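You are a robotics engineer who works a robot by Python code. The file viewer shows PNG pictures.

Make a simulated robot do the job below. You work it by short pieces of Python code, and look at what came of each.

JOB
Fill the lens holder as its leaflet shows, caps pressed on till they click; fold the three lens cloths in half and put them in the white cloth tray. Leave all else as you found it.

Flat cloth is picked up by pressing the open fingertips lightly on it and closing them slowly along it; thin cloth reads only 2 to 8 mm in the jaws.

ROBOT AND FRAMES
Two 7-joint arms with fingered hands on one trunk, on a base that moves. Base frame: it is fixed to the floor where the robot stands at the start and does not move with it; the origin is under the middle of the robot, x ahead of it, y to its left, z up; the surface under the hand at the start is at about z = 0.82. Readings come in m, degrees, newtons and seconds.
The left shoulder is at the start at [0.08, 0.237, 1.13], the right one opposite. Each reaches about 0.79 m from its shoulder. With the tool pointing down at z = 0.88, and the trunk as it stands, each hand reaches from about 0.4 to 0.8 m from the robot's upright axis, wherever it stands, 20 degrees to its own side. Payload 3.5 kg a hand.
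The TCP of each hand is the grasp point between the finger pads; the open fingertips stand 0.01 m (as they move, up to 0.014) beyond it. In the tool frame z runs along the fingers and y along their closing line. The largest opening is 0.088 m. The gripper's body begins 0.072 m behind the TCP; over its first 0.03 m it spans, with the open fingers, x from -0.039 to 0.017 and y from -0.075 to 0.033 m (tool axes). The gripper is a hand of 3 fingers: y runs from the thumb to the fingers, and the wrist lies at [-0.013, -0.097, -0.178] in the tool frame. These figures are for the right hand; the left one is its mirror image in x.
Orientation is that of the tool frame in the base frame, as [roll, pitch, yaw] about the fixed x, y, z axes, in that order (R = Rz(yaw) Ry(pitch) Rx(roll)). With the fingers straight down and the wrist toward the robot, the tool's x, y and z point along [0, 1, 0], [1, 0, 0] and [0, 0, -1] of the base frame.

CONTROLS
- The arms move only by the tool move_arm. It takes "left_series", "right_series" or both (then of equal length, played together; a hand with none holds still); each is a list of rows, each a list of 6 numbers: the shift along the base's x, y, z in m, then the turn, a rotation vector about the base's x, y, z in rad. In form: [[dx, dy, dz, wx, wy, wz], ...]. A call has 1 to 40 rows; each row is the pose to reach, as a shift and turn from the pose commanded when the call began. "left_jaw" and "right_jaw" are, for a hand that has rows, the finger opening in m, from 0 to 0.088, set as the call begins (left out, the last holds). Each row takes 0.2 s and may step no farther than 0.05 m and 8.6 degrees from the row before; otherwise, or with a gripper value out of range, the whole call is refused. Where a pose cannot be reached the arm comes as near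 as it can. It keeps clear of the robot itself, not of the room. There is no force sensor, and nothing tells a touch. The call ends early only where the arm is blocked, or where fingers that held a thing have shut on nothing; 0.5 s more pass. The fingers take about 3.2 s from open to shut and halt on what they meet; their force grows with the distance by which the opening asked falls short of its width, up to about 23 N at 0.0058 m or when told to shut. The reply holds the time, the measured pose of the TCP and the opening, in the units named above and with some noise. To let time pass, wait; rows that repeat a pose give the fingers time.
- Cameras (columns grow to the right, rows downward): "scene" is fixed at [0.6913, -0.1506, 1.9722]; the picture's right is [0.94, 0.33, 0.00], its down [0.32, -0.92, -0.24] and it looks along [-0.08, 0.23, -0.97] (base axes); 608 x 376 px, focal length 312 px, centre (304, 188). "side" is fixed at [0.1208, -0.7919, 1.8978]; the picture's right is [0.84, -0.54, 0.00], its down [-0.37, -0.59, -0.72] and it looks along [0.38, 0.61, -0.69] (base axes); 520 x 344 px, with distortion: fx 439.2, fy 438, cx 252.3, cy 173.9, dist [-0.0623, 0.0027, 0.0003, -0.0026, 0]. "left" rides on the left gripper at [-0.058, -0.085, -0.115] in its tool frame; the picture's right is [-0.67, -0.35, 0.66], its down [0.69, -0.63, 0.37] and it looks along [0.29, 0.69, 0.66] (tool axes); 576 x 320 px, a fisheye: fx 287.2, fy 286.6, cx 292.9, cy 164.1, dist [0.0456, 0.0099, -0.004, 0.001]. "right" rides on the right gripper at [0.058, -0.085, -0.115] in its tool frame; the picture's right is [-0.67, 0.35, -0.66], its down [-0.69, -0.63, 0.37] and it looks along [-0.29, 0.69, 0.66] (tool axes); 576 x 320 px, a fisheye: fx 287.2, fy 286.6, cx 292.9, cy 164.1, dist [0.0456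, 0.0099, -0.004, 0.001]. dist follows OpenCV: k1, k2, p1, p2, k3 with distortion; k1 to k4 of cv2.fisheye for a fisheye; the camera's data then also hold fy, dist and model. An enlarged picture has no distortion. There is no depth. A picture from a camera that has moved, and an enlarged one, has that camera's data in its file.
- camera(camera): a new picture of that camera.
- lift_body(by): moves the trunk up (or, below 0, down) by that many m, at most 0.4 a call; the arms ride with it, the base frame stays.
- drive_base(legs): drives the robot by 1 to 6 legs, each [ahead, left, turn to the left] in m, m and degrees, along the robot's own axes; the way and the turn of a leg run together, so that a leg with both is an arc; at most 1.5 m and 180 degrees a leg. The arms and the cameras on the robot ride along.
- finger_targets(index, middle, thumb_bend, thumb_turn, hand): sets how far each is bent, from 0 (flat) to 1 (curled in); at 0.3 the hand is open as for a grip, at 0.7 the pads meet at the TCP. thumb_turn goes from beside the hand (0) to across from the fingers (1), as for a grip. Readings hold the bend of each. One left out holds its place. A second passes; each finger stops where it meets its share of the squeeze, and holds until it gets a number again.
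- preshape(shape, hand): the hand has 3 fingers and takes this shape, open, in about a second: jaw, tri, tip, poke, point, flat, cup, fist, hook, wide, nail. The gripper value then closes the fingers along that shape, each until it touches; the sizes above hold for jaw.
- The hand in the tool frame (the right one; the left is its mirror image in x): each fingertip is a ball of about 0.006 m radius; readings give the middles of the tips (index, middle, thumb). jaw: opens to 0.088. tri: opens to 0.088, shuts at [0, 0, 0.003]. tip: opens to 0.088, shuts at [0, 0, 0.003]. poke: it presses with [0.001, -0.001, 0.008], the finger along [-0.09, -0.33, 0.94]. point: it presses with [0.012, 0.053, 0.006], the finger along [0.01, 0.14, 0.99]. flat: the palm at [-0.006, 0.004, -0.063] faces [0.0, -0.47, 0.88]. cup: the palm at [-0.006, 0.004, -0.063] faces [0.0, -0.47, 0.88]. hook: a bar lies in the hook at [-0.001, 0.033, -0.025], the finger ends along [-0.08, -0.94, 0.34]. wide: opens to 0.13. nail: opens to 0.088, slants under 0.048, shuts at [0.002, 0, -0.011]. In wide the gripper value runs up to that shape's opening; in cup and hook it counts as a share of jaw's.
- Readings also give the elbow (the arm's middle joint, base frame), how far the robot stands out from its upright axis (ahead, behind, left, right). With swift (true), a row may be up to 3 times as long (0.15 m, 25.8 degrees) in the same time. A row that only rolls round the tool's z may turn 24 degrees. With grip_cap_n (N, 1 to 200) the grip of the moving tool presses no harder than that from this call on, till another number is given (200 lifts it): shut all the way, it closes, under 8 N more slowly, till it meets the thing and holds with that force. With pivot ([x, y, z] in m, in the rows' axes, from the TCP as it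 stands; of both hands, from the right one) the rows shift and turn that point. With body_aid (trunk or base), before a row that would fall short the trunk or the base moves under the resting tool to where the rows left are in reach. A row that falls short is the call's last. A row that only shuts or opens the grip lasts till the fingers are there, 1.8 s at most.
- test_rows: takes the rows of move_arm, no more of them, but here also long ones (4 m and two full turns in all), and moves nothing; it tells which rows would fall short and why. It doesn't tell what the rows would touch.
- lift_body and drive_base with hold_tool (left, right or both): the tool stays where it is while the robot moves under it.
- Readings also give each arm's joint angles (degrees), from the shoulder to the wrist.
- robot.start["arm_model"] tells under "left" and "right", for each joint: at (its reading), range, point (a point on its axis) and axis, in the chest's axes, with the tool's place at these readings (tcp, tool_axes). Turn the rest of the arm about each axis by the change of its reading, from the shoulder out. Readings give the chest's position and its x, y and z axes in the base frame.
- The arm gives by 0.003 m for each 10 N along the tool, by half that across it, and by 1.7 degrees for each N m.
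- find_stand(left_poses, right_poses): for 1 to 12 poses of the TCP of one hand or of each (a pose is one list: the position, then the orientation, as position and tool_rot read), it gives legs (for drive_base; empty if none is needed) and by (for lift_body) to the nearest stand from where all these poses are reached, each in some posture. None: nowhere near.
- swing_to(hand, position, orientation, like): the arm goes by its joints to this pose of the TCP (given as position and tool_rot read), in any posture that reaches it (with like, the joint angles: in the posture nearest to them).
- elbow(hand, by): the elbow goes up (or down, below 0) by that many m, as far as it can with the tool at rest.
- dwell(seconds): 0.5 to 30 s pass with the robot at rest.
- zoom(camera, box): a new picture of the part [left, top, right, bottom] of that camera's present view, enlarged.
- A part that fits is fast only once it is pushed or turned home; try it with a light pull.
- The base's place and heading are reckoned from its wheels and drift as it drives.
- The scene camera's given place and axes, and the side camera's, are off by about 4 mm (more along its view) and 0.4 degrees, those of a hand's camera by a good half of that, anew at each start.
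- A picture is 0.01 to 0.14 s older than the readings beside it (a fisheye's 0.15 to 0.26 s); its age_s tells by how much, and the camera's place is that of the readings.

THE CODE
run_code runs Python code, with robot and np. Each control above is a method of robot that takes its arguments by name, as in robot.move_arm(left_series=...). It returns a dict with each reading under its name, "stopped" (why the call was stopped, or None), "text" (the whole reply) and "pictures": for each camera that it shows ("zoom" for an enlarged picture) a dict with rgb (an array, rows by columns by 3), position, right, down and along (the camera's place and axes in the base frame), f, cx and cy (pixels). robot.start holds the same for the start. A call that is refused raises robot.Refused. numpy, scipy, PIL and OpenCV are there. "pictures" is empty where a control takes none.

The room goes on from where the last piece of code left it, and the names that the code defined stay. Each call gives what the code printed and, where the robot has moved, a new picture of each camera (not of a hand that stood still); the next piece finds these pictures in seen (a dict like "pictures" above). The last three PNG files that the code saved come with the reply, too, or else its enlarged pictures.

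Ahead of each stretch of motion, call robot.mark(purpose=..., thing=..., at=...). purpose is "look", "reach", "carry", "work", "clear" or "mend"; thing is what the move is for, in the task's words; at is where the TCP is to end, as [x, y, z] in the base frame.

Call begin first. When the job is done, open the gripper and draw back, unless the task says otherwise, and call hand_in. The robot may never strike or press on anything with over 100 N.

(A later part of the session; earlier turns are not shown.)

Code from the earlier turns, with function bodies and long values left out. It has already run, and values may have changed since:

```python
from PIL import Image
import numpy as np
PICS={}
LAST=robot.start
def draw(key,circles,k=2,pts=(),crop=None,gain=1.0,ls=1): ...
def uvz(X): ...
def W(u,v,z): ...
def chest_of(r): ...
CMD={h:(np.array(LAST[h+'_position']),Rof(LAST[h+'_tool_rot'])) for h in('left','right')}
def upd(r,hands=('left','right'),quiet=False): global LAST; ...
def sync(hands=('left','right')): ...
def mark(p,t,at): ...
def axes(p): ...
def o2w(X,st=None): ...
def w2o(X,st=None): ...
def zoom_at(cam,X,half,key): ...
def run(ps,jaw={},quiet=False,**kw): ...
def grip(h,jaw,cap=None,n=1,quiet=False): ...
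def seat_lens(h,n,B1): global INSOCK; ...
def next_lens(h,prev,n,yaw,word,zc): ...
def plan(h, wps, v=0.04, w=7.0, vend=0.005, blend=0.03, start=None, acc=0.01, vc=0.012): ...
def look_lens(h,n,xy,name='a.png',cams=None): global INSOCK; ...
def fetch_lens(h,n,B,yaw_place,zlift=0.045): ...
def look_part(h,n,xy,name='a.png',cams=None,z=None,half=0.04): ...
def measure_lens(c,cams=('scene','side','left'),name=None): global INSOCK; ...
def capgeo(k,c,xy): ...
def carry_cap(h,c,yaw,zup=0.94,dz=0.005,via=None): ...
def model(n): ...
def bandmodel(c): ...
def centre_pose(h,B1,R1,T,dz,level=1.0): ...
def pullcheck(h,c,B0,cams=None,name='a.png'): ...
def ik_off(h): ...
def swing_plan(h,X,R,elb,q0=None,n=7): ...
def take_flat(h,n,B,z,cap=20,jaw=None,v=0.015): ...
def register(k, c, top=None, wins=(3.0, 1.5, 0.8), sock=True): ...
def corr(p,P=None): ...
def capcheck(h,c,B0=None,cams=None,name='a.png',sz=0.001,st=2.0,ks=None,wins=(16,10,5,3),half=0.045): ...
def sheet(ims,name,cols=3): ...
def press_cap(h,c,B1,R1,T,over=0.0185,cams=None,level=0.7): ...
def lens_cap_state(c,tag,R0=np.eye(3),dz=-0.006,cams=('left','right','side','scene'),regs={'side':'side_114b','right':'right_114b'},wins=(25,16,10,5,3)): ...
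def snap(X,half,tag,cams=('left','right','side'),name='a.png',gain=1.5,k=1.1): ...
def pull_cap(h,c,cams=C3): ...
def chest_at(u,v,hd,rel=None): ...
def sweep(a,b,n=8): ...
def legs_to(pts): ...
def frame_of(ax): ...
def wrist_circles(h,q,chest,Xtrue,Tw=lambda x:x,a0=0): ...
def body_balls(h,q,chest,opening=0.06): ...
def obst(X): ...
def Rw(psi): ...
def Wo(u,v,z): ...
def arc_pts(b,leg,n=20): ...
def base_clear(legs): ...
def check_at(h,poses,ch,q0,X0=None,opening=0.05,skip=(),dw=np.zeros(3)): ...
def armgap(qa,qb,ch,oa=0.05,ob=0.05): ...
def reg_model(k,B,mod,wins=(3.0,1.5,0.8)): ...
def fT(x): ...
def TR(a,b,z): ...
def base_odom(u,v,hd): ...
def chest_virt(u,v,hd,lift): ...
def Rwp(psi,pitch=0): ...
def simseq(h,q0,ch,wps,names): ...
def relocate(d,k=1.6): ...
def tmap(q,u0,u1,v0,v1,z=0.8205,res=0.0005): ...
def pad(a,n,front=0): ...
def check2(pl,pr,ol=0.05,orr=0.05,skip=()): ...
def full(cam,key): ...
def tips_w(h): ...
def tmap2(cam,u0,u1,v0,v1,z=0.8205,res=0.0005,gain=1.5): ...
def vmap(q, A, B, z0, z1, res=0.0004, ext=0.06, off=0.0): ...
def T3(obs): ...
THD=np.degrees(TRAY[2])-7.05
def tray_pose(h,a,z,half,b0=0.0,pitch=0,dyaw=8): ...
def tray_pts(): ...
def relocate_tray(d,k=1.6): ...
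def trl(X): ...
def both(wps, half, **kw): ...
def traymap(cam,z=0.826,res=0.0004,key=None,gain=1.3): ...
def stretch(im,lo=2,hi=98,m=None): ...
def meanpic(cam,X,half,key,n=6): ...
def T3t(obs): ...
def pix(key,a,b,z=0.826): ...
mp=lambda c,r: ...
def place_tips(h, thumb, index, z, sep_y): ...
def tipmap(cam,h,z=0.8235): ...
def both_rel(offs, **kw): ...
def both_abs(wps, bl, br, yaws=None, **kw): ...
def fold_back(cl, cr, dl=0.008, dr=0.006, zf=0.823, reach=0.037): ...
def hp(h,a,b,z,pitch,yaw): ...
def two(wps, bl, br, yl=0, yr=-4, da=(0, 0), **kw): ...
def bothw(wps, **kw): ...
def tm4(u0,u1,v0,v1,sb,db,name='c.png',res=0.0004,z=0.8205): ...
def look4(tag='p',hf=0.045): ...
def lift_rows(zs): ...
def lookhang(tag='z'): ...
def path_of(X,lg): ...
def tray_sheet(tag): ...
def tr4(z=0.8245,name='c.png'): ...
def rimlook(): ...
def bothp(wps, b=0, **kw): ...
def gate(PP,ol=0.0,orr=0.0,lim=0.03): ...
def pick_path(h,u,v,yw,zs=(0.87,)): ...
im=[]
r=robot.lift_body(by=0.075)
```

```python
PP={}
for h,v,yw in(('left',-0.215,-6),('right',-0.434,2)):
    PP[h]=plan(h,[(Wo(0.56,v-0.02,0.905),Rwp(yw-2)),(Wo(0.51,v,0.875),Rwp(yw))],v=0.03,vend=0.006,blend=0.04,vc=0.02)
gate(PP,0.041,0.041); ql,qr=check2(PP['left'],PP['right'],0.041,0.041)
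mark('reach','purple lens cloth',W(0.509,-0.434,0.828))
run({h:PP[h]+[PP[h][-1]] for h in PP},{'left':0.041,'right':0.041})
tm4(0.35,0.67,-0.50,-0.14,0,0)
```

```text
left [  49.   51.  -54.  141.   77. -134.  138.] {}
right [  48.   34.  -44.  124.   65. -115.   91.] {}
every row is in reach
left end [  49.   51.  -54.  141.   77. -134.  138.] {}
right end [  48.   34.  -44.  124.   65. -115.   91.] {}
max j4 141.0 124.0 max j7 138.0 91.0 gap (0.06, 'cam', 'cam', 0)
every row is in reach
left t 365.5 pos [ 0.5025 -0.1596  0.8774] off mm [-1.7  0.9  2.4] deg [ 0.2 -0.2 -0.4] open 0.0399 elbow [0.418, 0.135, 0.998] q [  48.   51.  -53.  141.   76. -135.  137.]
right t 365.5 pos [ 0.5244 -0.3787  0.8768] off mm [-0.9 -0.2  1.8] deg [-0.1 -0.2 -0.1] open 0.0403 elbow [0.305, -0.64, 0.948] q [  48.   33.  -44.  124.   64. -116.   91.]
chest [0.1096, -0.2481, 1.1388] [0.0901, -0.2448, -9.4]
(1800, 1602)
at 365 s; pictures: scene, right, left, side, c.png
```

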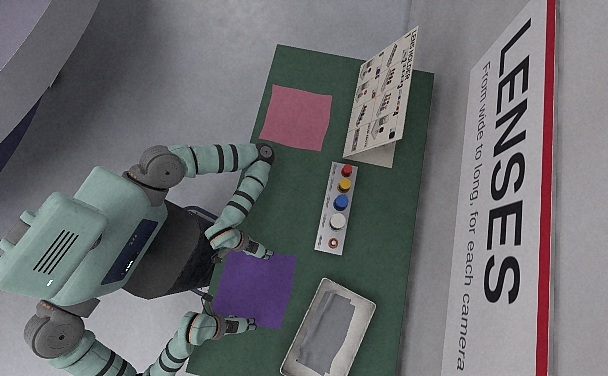

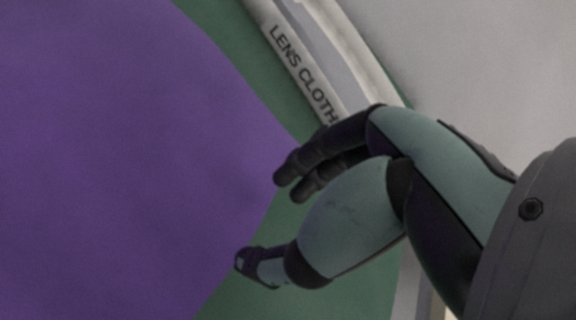

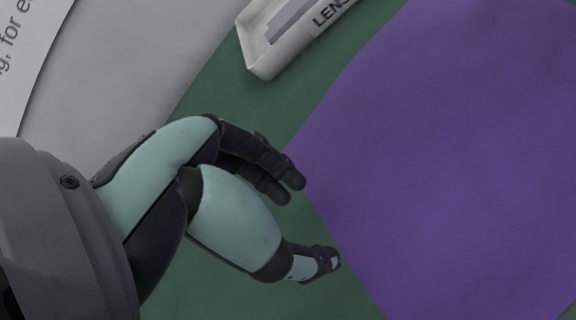

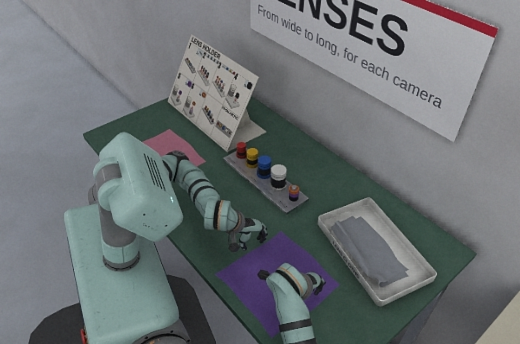

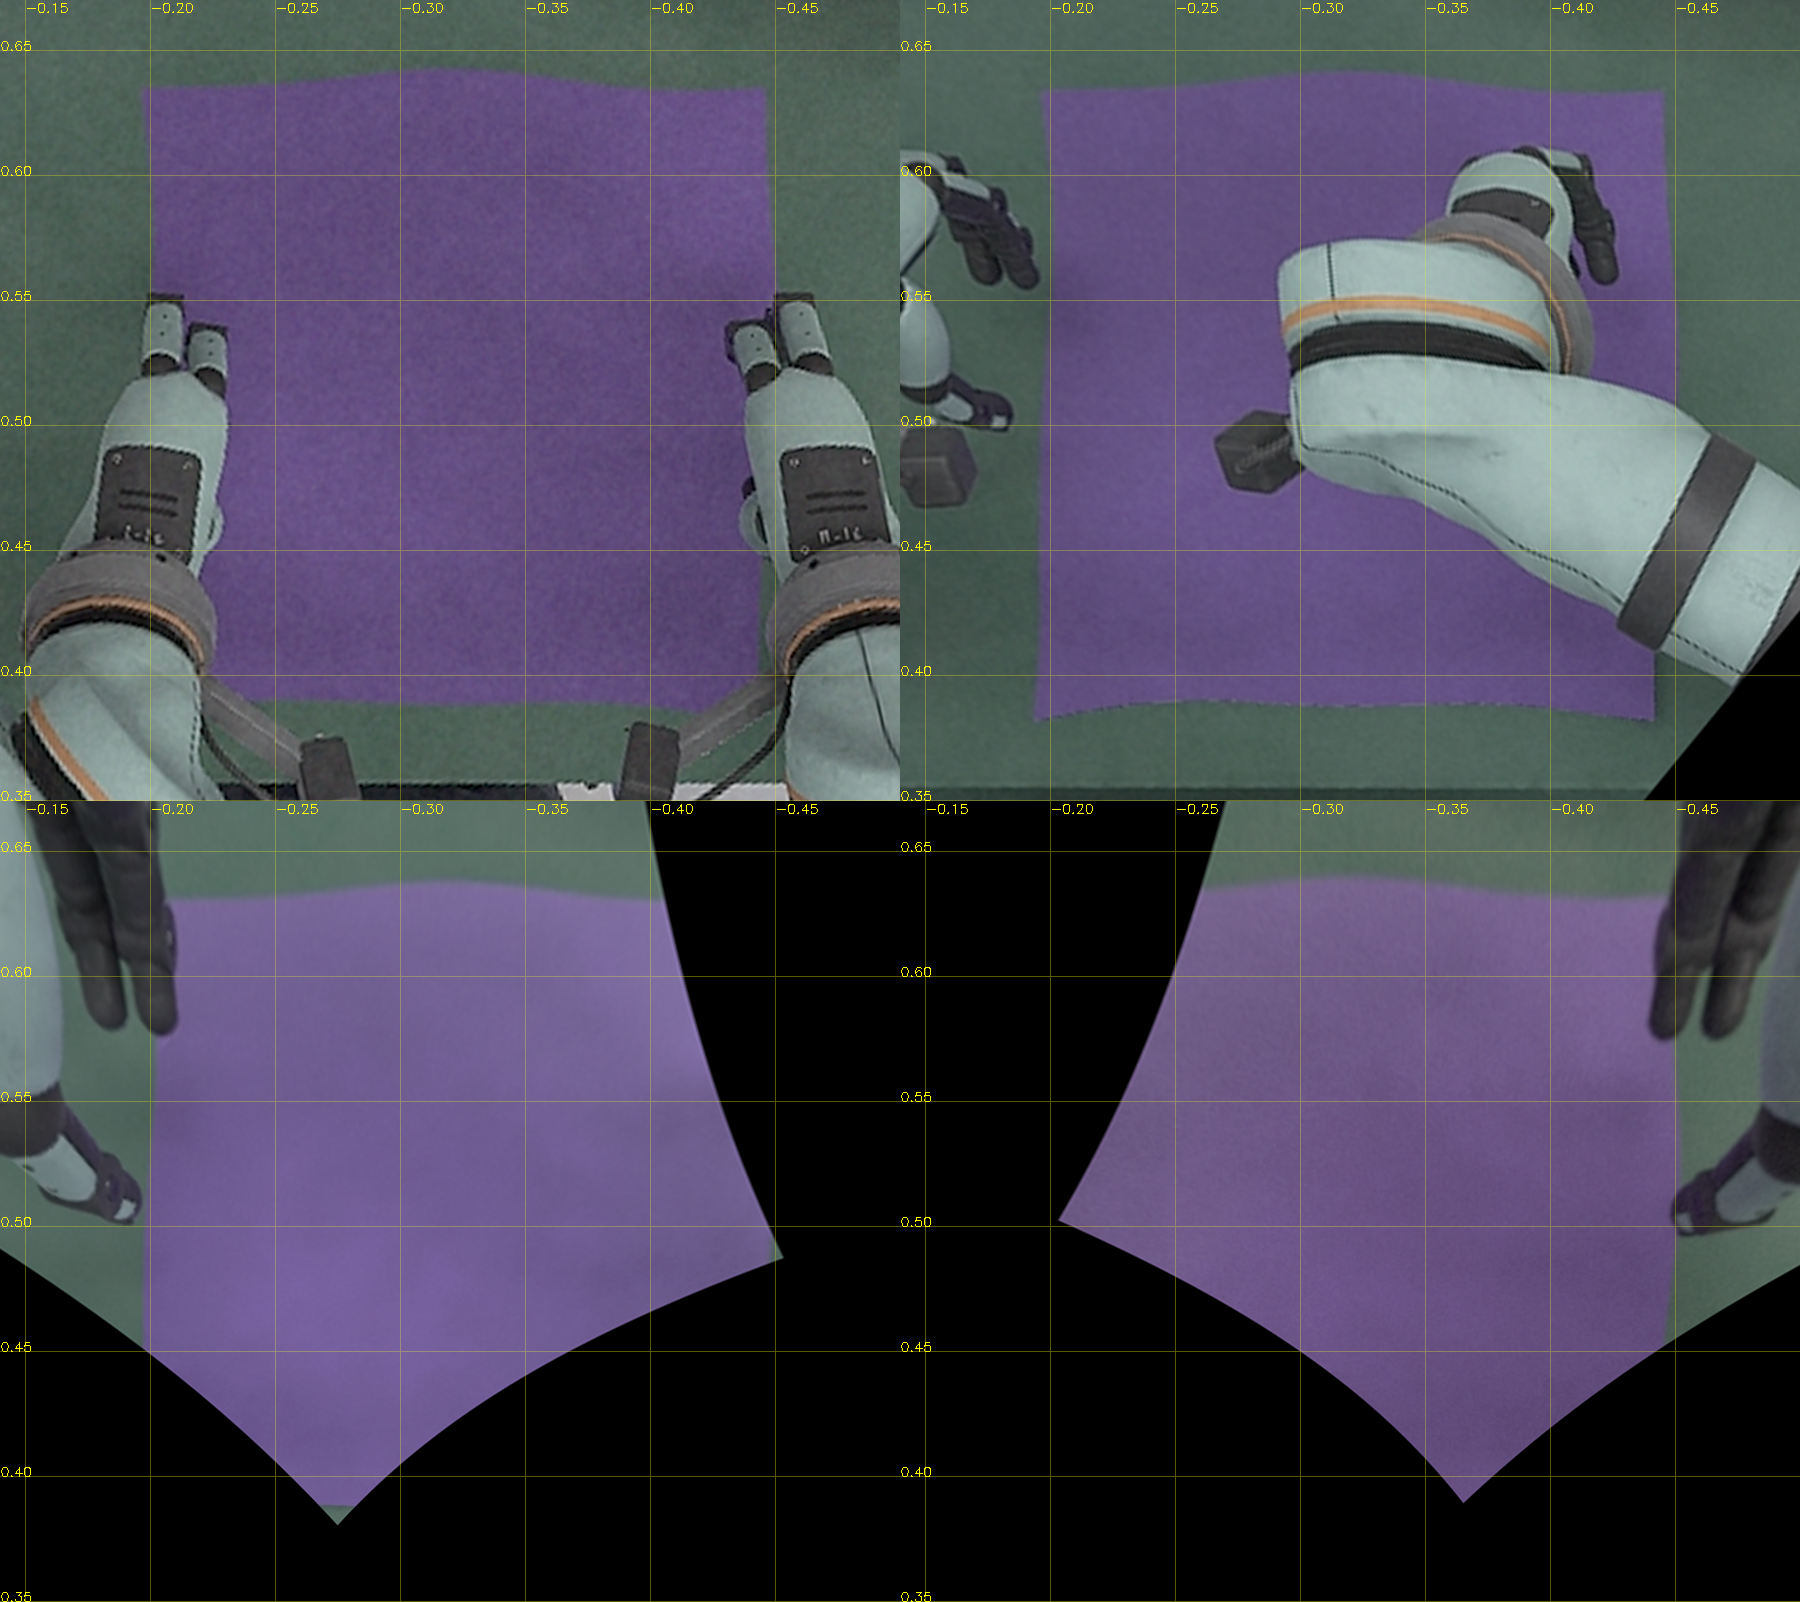

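```python
def press_pleat(tg,name,zc=0.8283):
    off={h:np.array(LAST[h+'_position'])-CMD[h][0] for h in tg}
    PP={h:plan(h,[(Wo(u,v,0.848)-off[h],None),(Wo(u,v,zc)-off[h],None)],v=0.014,vend=0.003,blend=0.01,vc=0.012) for h,(u,v) in tg.items()}
    gate(PP,0.041,0.041)
    mark('reach',name,W(*tg['right'],zc))
    run({h:PP[h]+[PP[h][-1]] for h in PP})
    for h in PP: print(h,'press mm',round((LAST[h+'_position'][2]-CMD[h][0][2]-off[h][2])*1000,1),[np.round(uvz(t),4) for t in tips_w(h)])
press_pleat({'left':(0.507,-0.2145),'right':(0.507,-0.4345)},'purple lens cloth')
```

```text
left [  43.   49.  -58.  136.   61. -124.  130.] {'table': (0.048, 'palm', 5)}
right [  43.   33.  -48.  120.   54. -105.   85.] {'table': (0.05, 'palm', 5)}
every row is in reach
left t 366.9 pos [ 0.5013 -0.1607  0.8305] off mm [-1.6  0.6  4.6] deg [ 0.2 -0.3 -0.4] open 0.0403 elbow [0.397, 0.138, 0.974] q [  43.   50.  -57.  137.   61. -125.  130.]
right t 366.9 pos [ 0.5221 -0.3794  0.8296] off mm [-1.1 -0.3  3.1] deg [-0.1 -0.3 -0.1] open 0.0406 elbow [0.284, -0.642, 0.931] q [  43.   33.  -48.  120.   54. -106.   85.]
chest [0.1087, -0.2484, 1.1391] [0.0901, -0.2448, -9.4]
left press mm 2.2 [array([ 0.5323, -0.2231,  0.8269]), array([ 0.5354, -0.2075,  0.8276]), array([ 0.4803, -0.2116,  0.8283])]
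right press mm 1.3 [array([ 0.5328, -0.4282,  0.8271]), array([ 0.5333, -0.4438,  0.8273]), array([ 0.4797, -0.4353,  0.8278])]
at 367 s; pictures: scene, right, left, side
```

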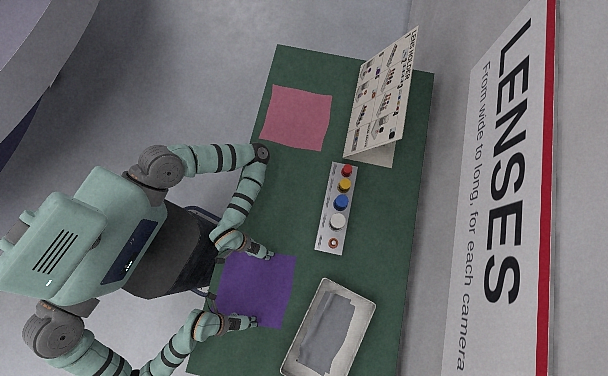

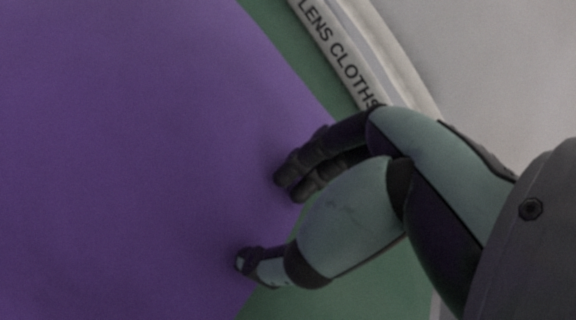

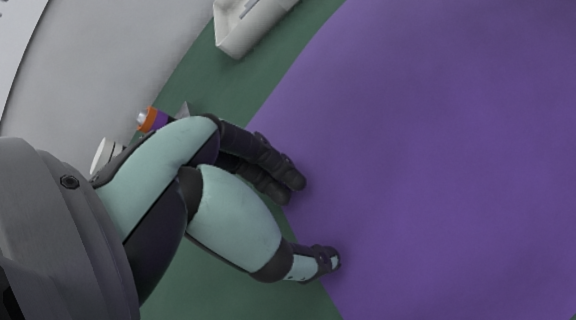

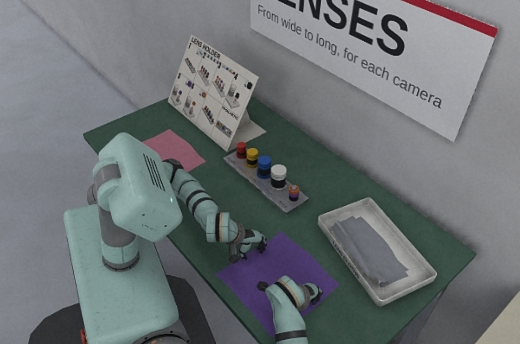

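```python
mark('work','purple lens cloth',W(0.507,-0.4345,0.828))
run({'left':[CMD['left']],'right':[(CMD['right'][0]-[0,0,0.0008],CMD['right'][1])]*6},{'left':0.014,'right':0.014},grip_cap_n=8)
robot.dwell(seconds=0.5)
look4(); tm4(0.35,0.67,-0.50,-0.14,0,0)
```

```text
left t 369.4 pos [ 0.5014 -0.1606  0.8297] off mm [-1.5  0.7  3.8] deg [ 0.2 -0.3 -0.4] open 0.0123 elbow [0.397, 0.138, 0.974] q [  43.   50.  -58.  136.   61. -125.  130.]
right t 369.4 pos [ 0.5223 -0.3792  0.8293] off mm [-0.9 -0.1  3.6] deg [-0.  -0.4 -0.1] open 0.014 elbow [0.283, -0.642, 0.931] q [  43.   33.  -48.  120.   53. -105.   85.]
chest [0.1088, -0.2482, 1.1389] [0.09, -0.2449, -9.4]
(1800, 1602)
at 370 s; pictures: scene, right, left, side, a.png, c.png
```

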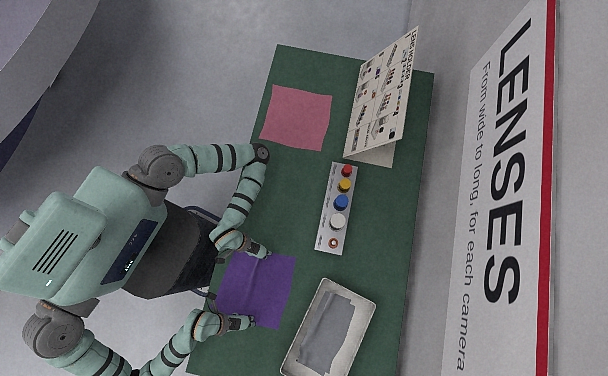

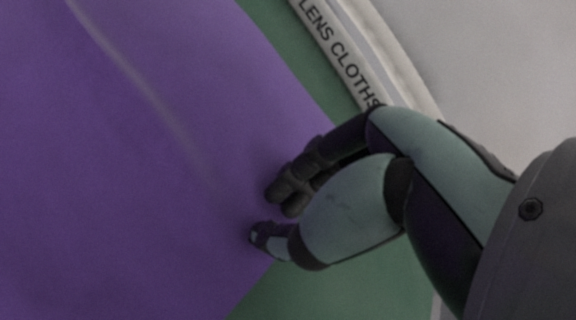

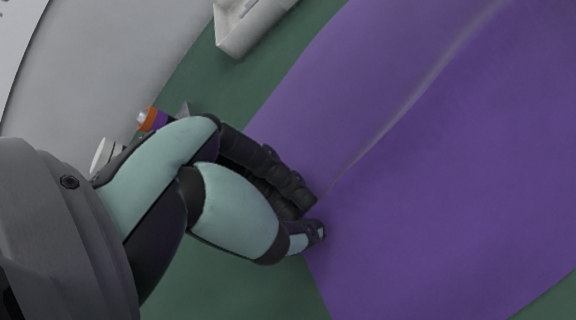

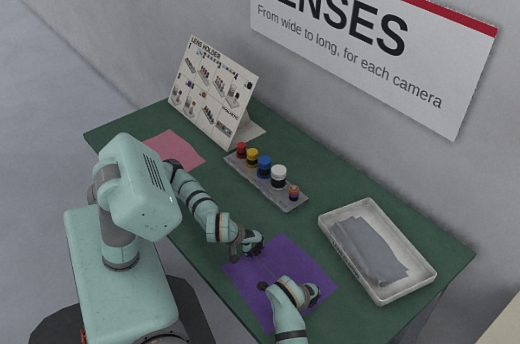

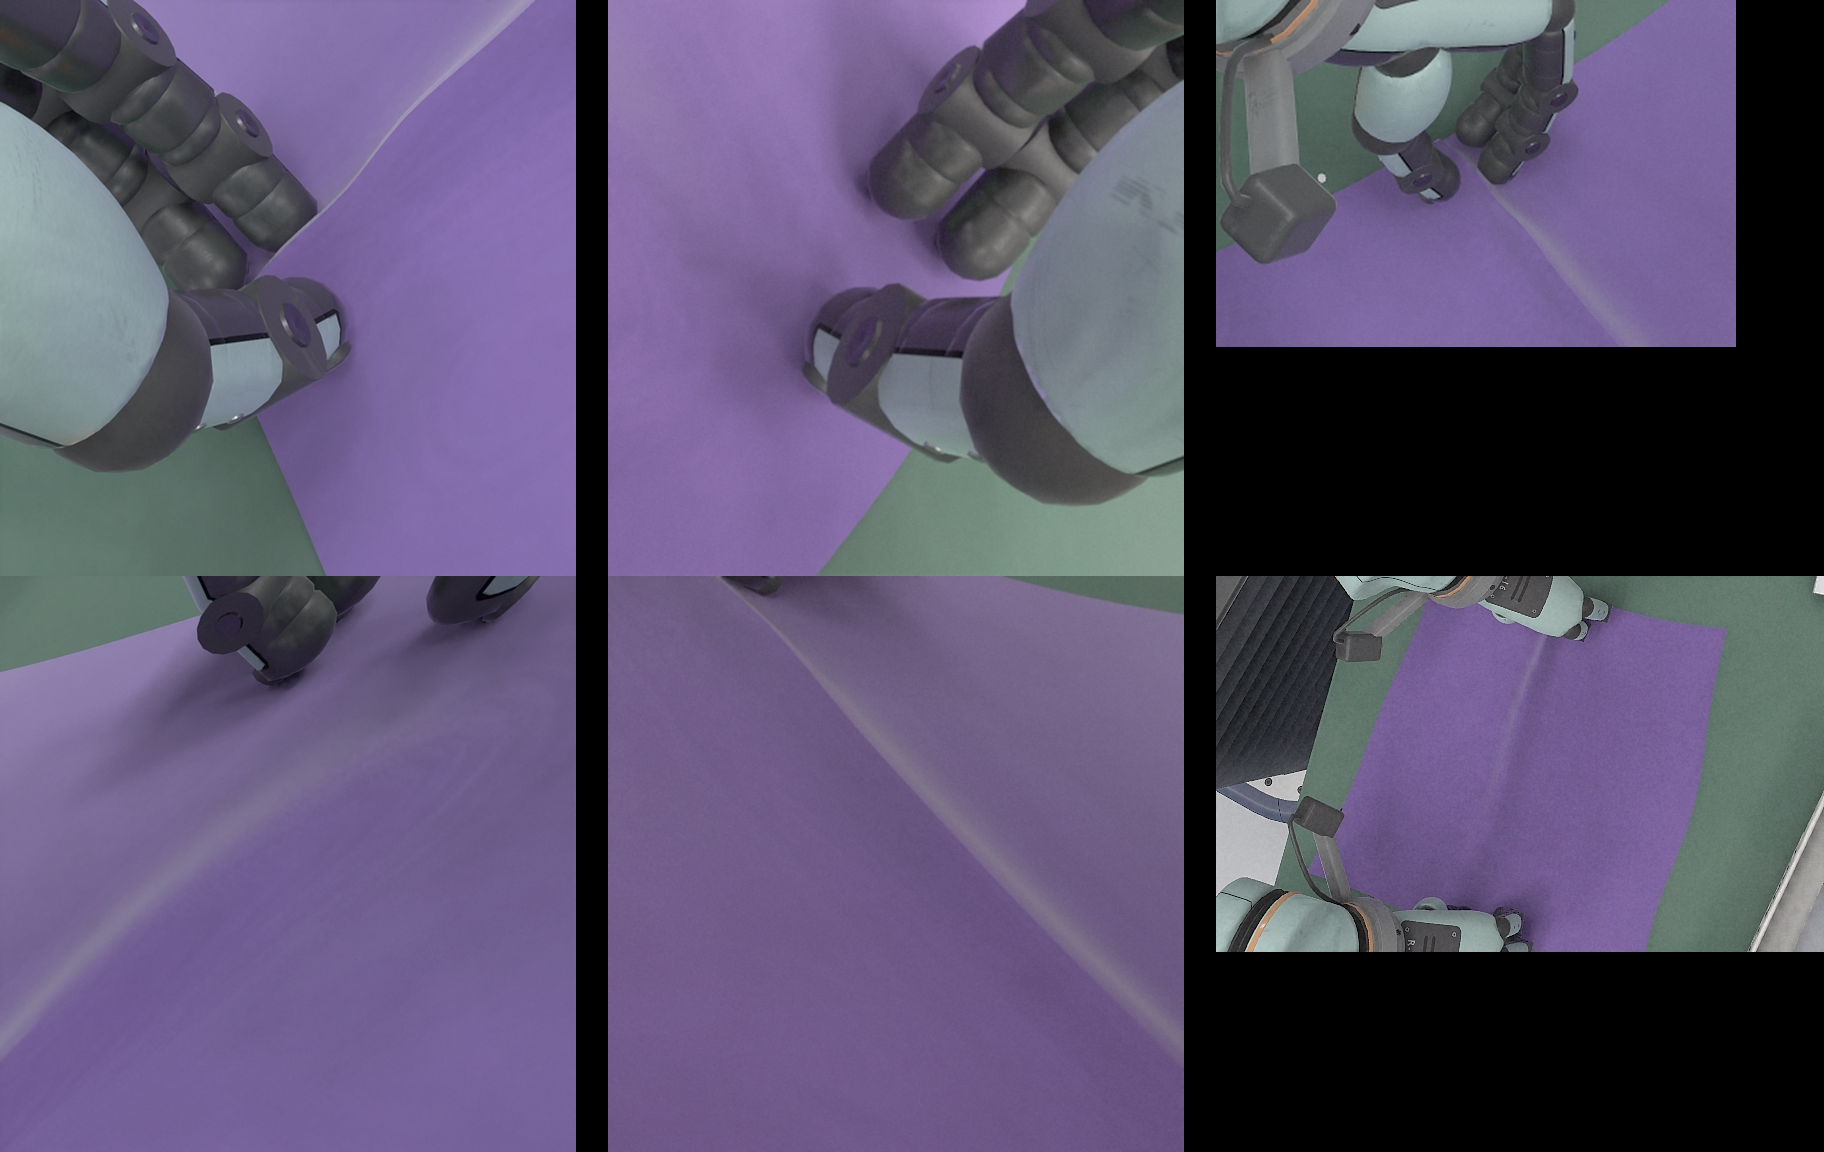

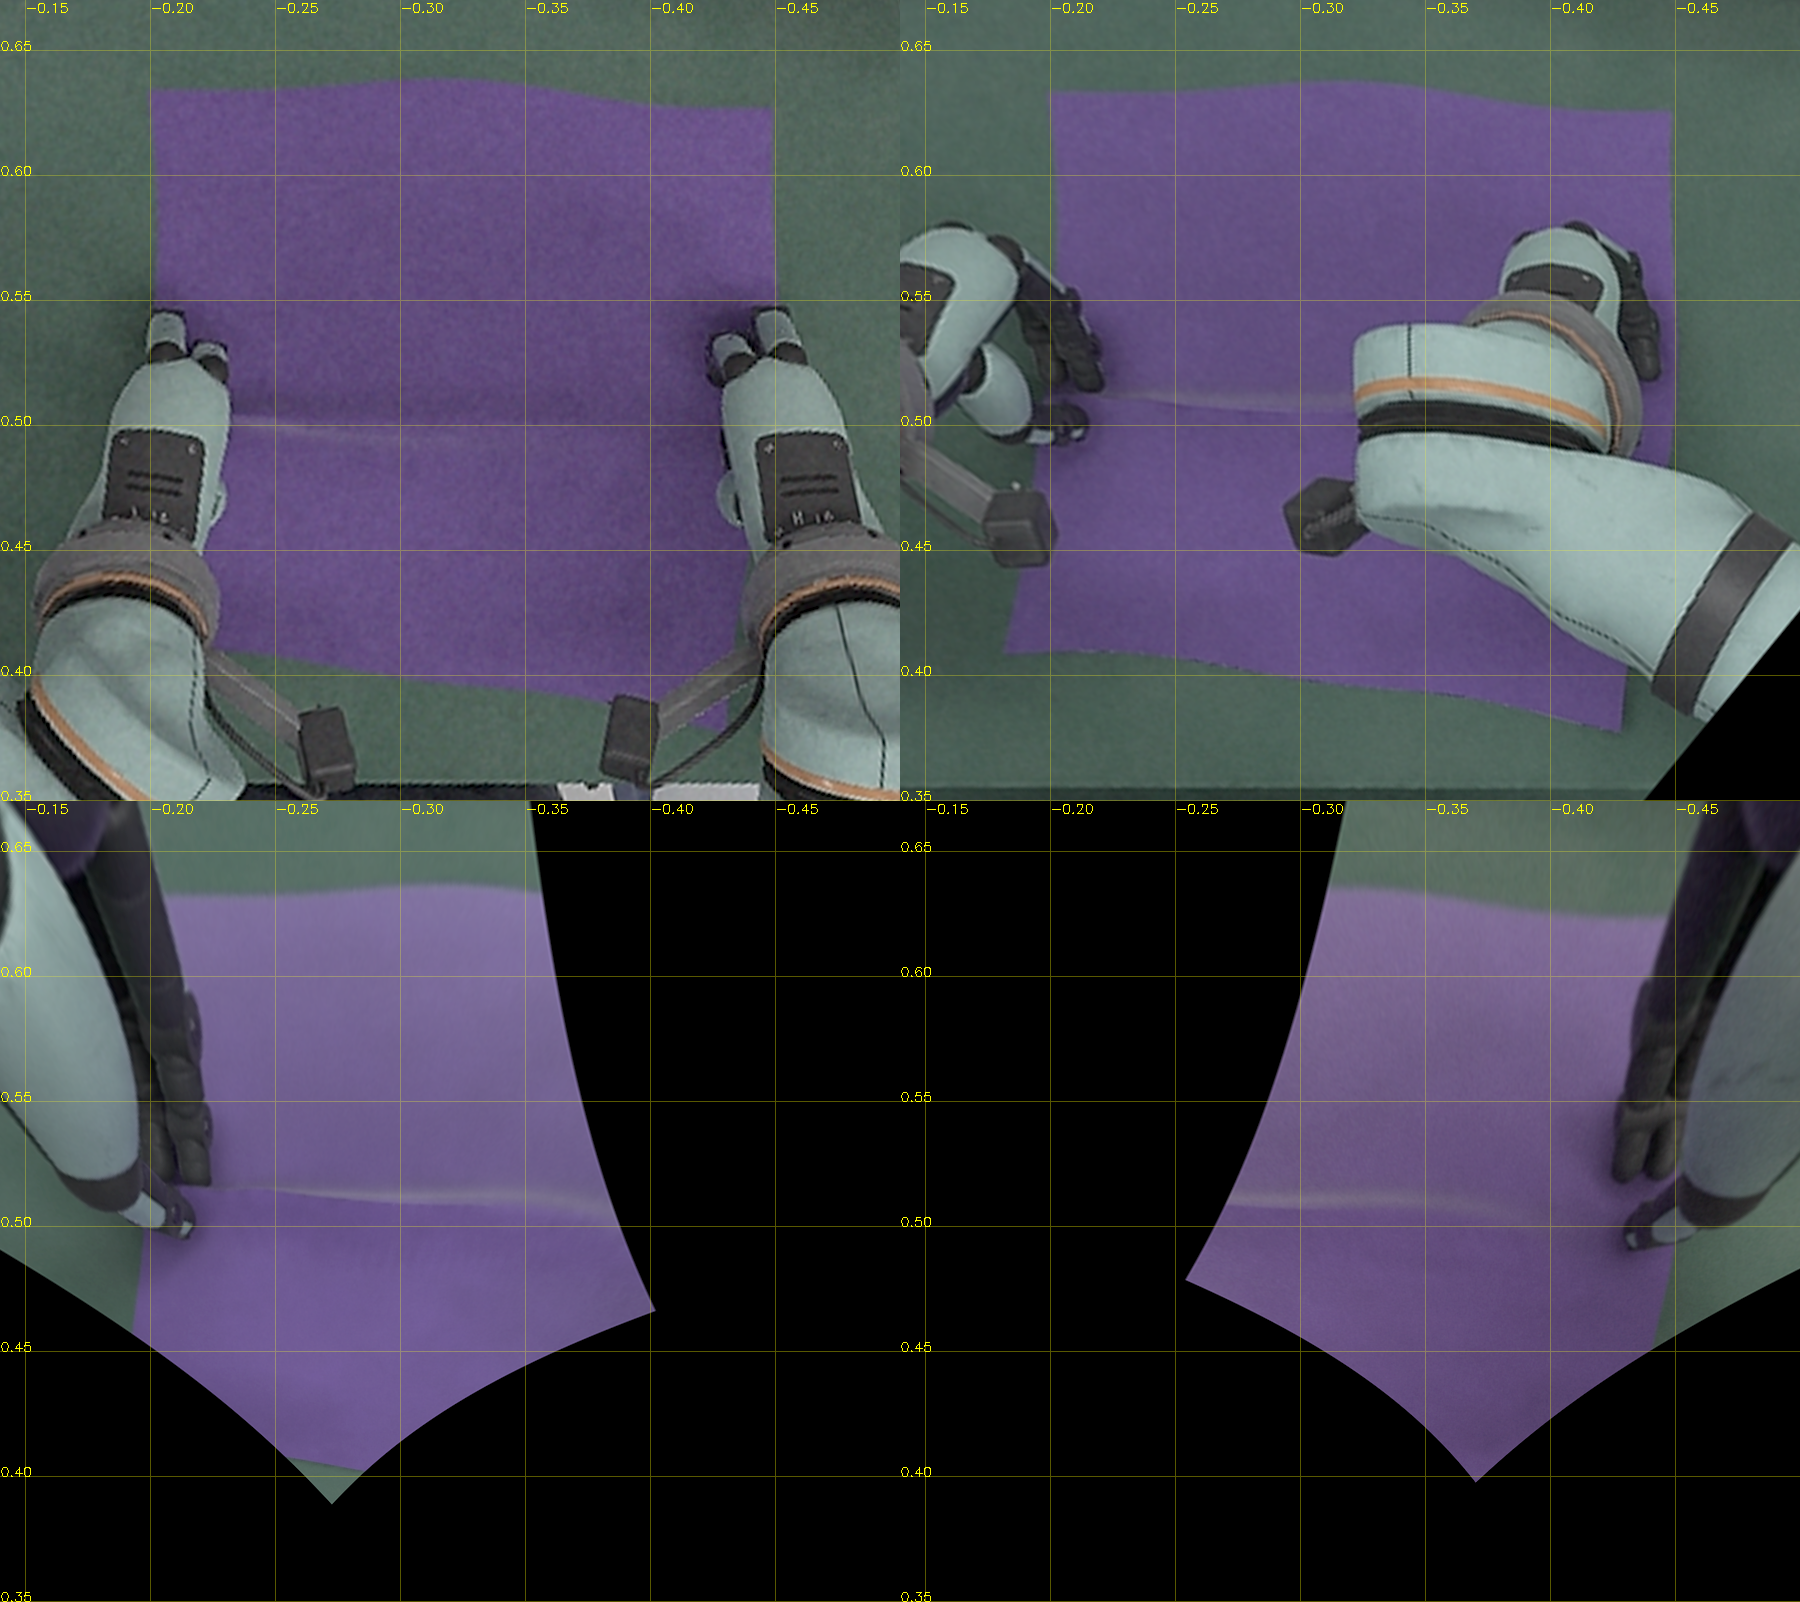

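```python
ks=[]
for cam,X,hf in (('side',W(0.507,-0.205,0.828),0.025),('left',W(0.505,-0.225,0.828),0.03),('side',W(0.50,-0.25,0.828),0.06),('right',W(0.505,-0.435,0.825),0.03),('side',W(0.507,-0.445,0.828),0.04),('scene',W(0.505,-0.27,0.825),0.06)):
    kk='y%d'%len(ks)
    if zoom_at(cam,X,hf,kk) is not None: ks.append(kk)
sheet([draw(k,[],gain=1.4,k=1.0,pts=[W(u,-0.198,0.8205) for u in np.arange(0.47,0.545,0.01)] if k in('y0',) else []) for k in ks],'a.png',3)
for h in('left','right'): print(h,[np.round(uvz(t),4) for t in tips_w(h)],LAST[h+'_bend'])
# ridge height from two views
ims=[]
for z in(0.8205,0.828,0.836):
    ims.append(np.vstack([tmap(corr(PICS['tm_'+c]),0.48,0.53,-0.42,-0.20,z,0.0004) for c in('scene','side','left','right')]))
Image.fromarray((255*(np.hstack(ims)/255.)**(1/1.4)).astype(np.uint8)).save('c.png')
```

```text
left [array([ 0.5156, -0.2211,  0.8279]), array([ 0.5198, -0.2075,  0.8272]), array([ 0.5001, -0.2154,  0.8286])] [0.69, 0.67, 0.65, 1.0]
right [array([ 0.5188, -0.4292,  0.8269]), array([ 0.521 , -0.4431,  0.8265]), array([ 0.496 , -0.4345,  0.8273])] [0.65, 0.63, 0.65, 1.0]
at 370 s; pictures: a.png, c.png
```

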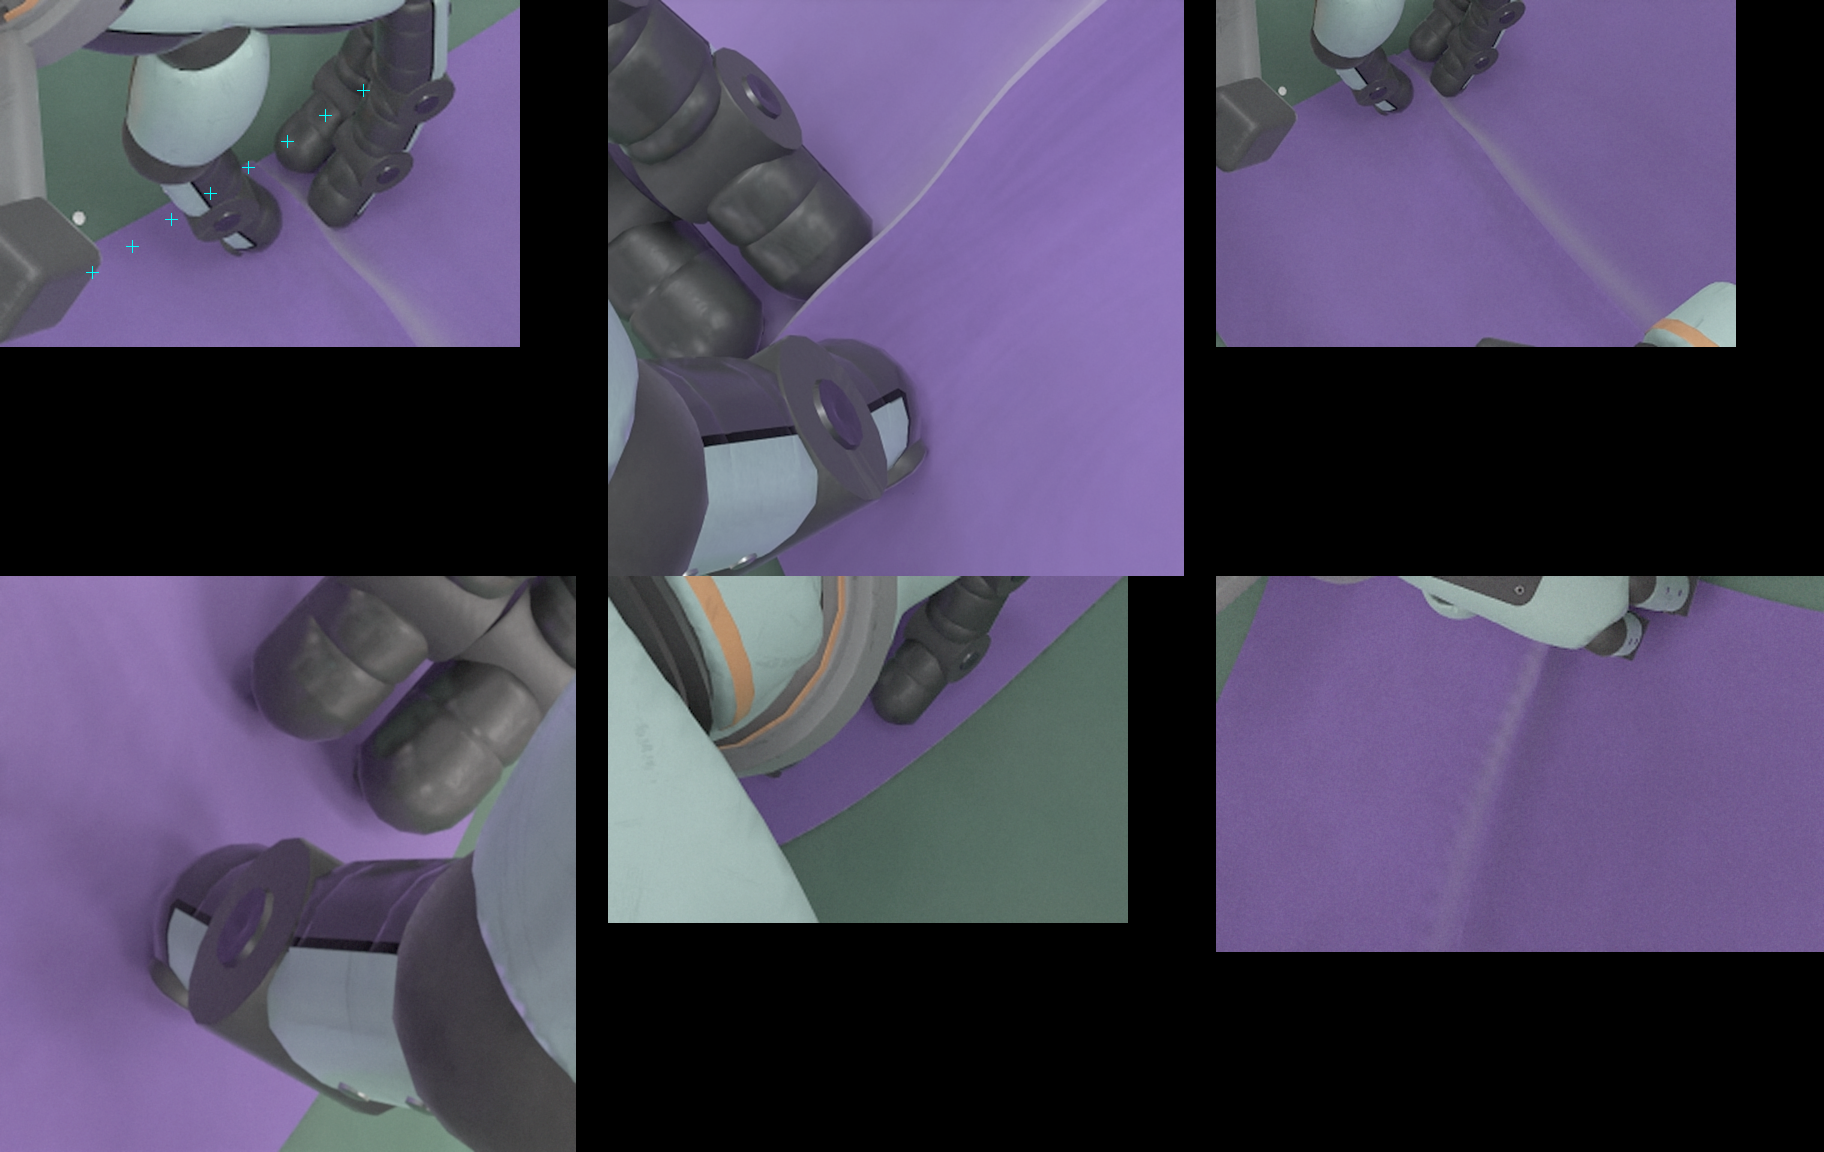

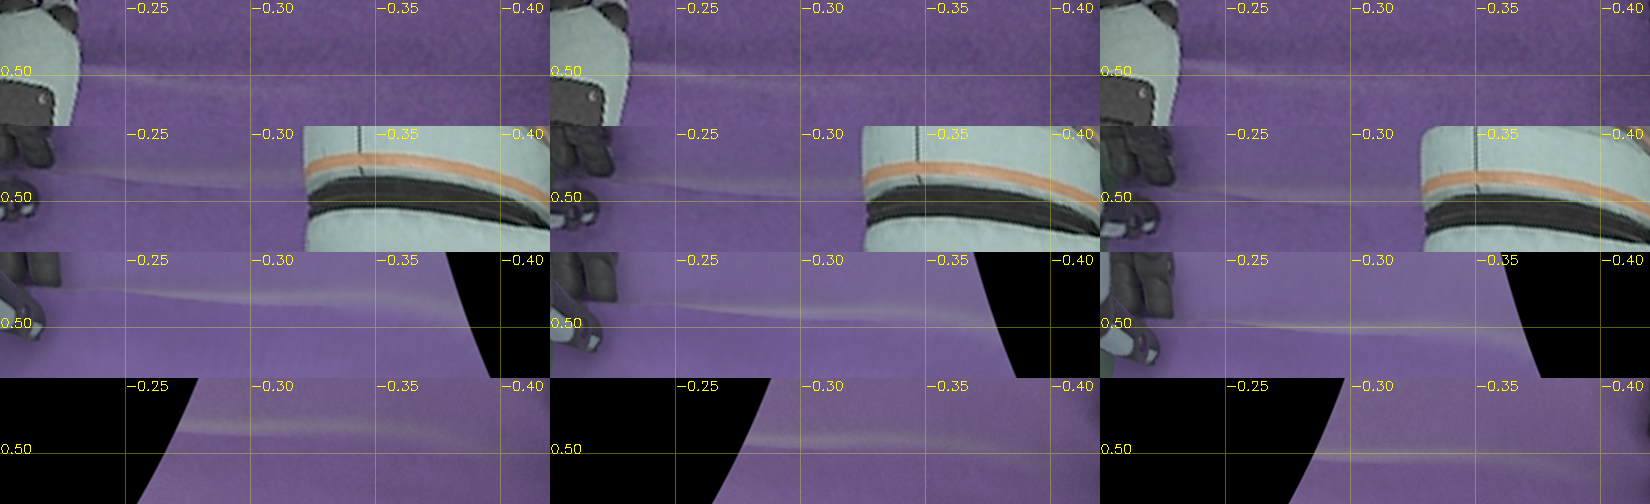

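```python
mark('mend','purple lens cloth',W(0.482,-0.431,0.84))
try: grip('left',0.0,cap=10)
except RuntimeError: print('stopped')
XL,RL=CMD['left']; XR,RR=CMD['right']
offR=np.array([-0.001,-0.0002,0.0018])
pl=[(XL+[0,0,dz],RL) for dz in(0.0012,0.0024,0.004,0.007,0.011,0.015,0.018,0.018)]
pr=plan('right',[(XR+[0,0,0.012],RR),(Wo(0.482,-0.431,0.845)-offR,Rwp(-4))],v=0.008,vend=0.004,blend=0.006,vc=0.008)
print(len(pr))
try: run({'left':pl+[pl[-1]],'right':pr+[pr[-1]]},{'right':0.041})
except RuntimeError: print('stopped')
look4(); tm4(0.35,0.67,-0.50,-0.14,0,0)
```

```text
left t 370.8 pos [ 0.5011 -0.1608  0.83  ] off mm [-1.8  0.5  4.1] deg [ 0.2 -0.3 -0.4] open 0.007 elbow [0.397, 0.138, 0.974] q [  43.   50.  -58.  136.   61. -125.  130.]
chest [0.1085, -0.2482, 1.1389] [0.09, -0.2449, -9.4]
5
left t 373.2 pos [ 0.5013 -0.16    0.8464] off mm [-1.6  1.3  2.5] deg [ 0.3 -0.2 -0.4] open 0.0053 elbow [0.402, 0.137, 0.979] q [  44.   50.  -56.  138.   66. -129.  132.]
right t 373.2 pos [ 0.4973 -0.3785  0.8455] off mm [-0.8 -0.5  2.3] deg [ 0.  -0.2  0.1] open 0.042 elbow [0.278, -0.633, 0.92] q [  41.   31.  -47.  127.   57. -120.   98.]
chest [0.1095, -0.2481, 1.1388] [0.0901, -0.2448, -9.4]
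(1800, 1602)
at 373 s; pictures: scene, right, left, side, a.png, c.png
```

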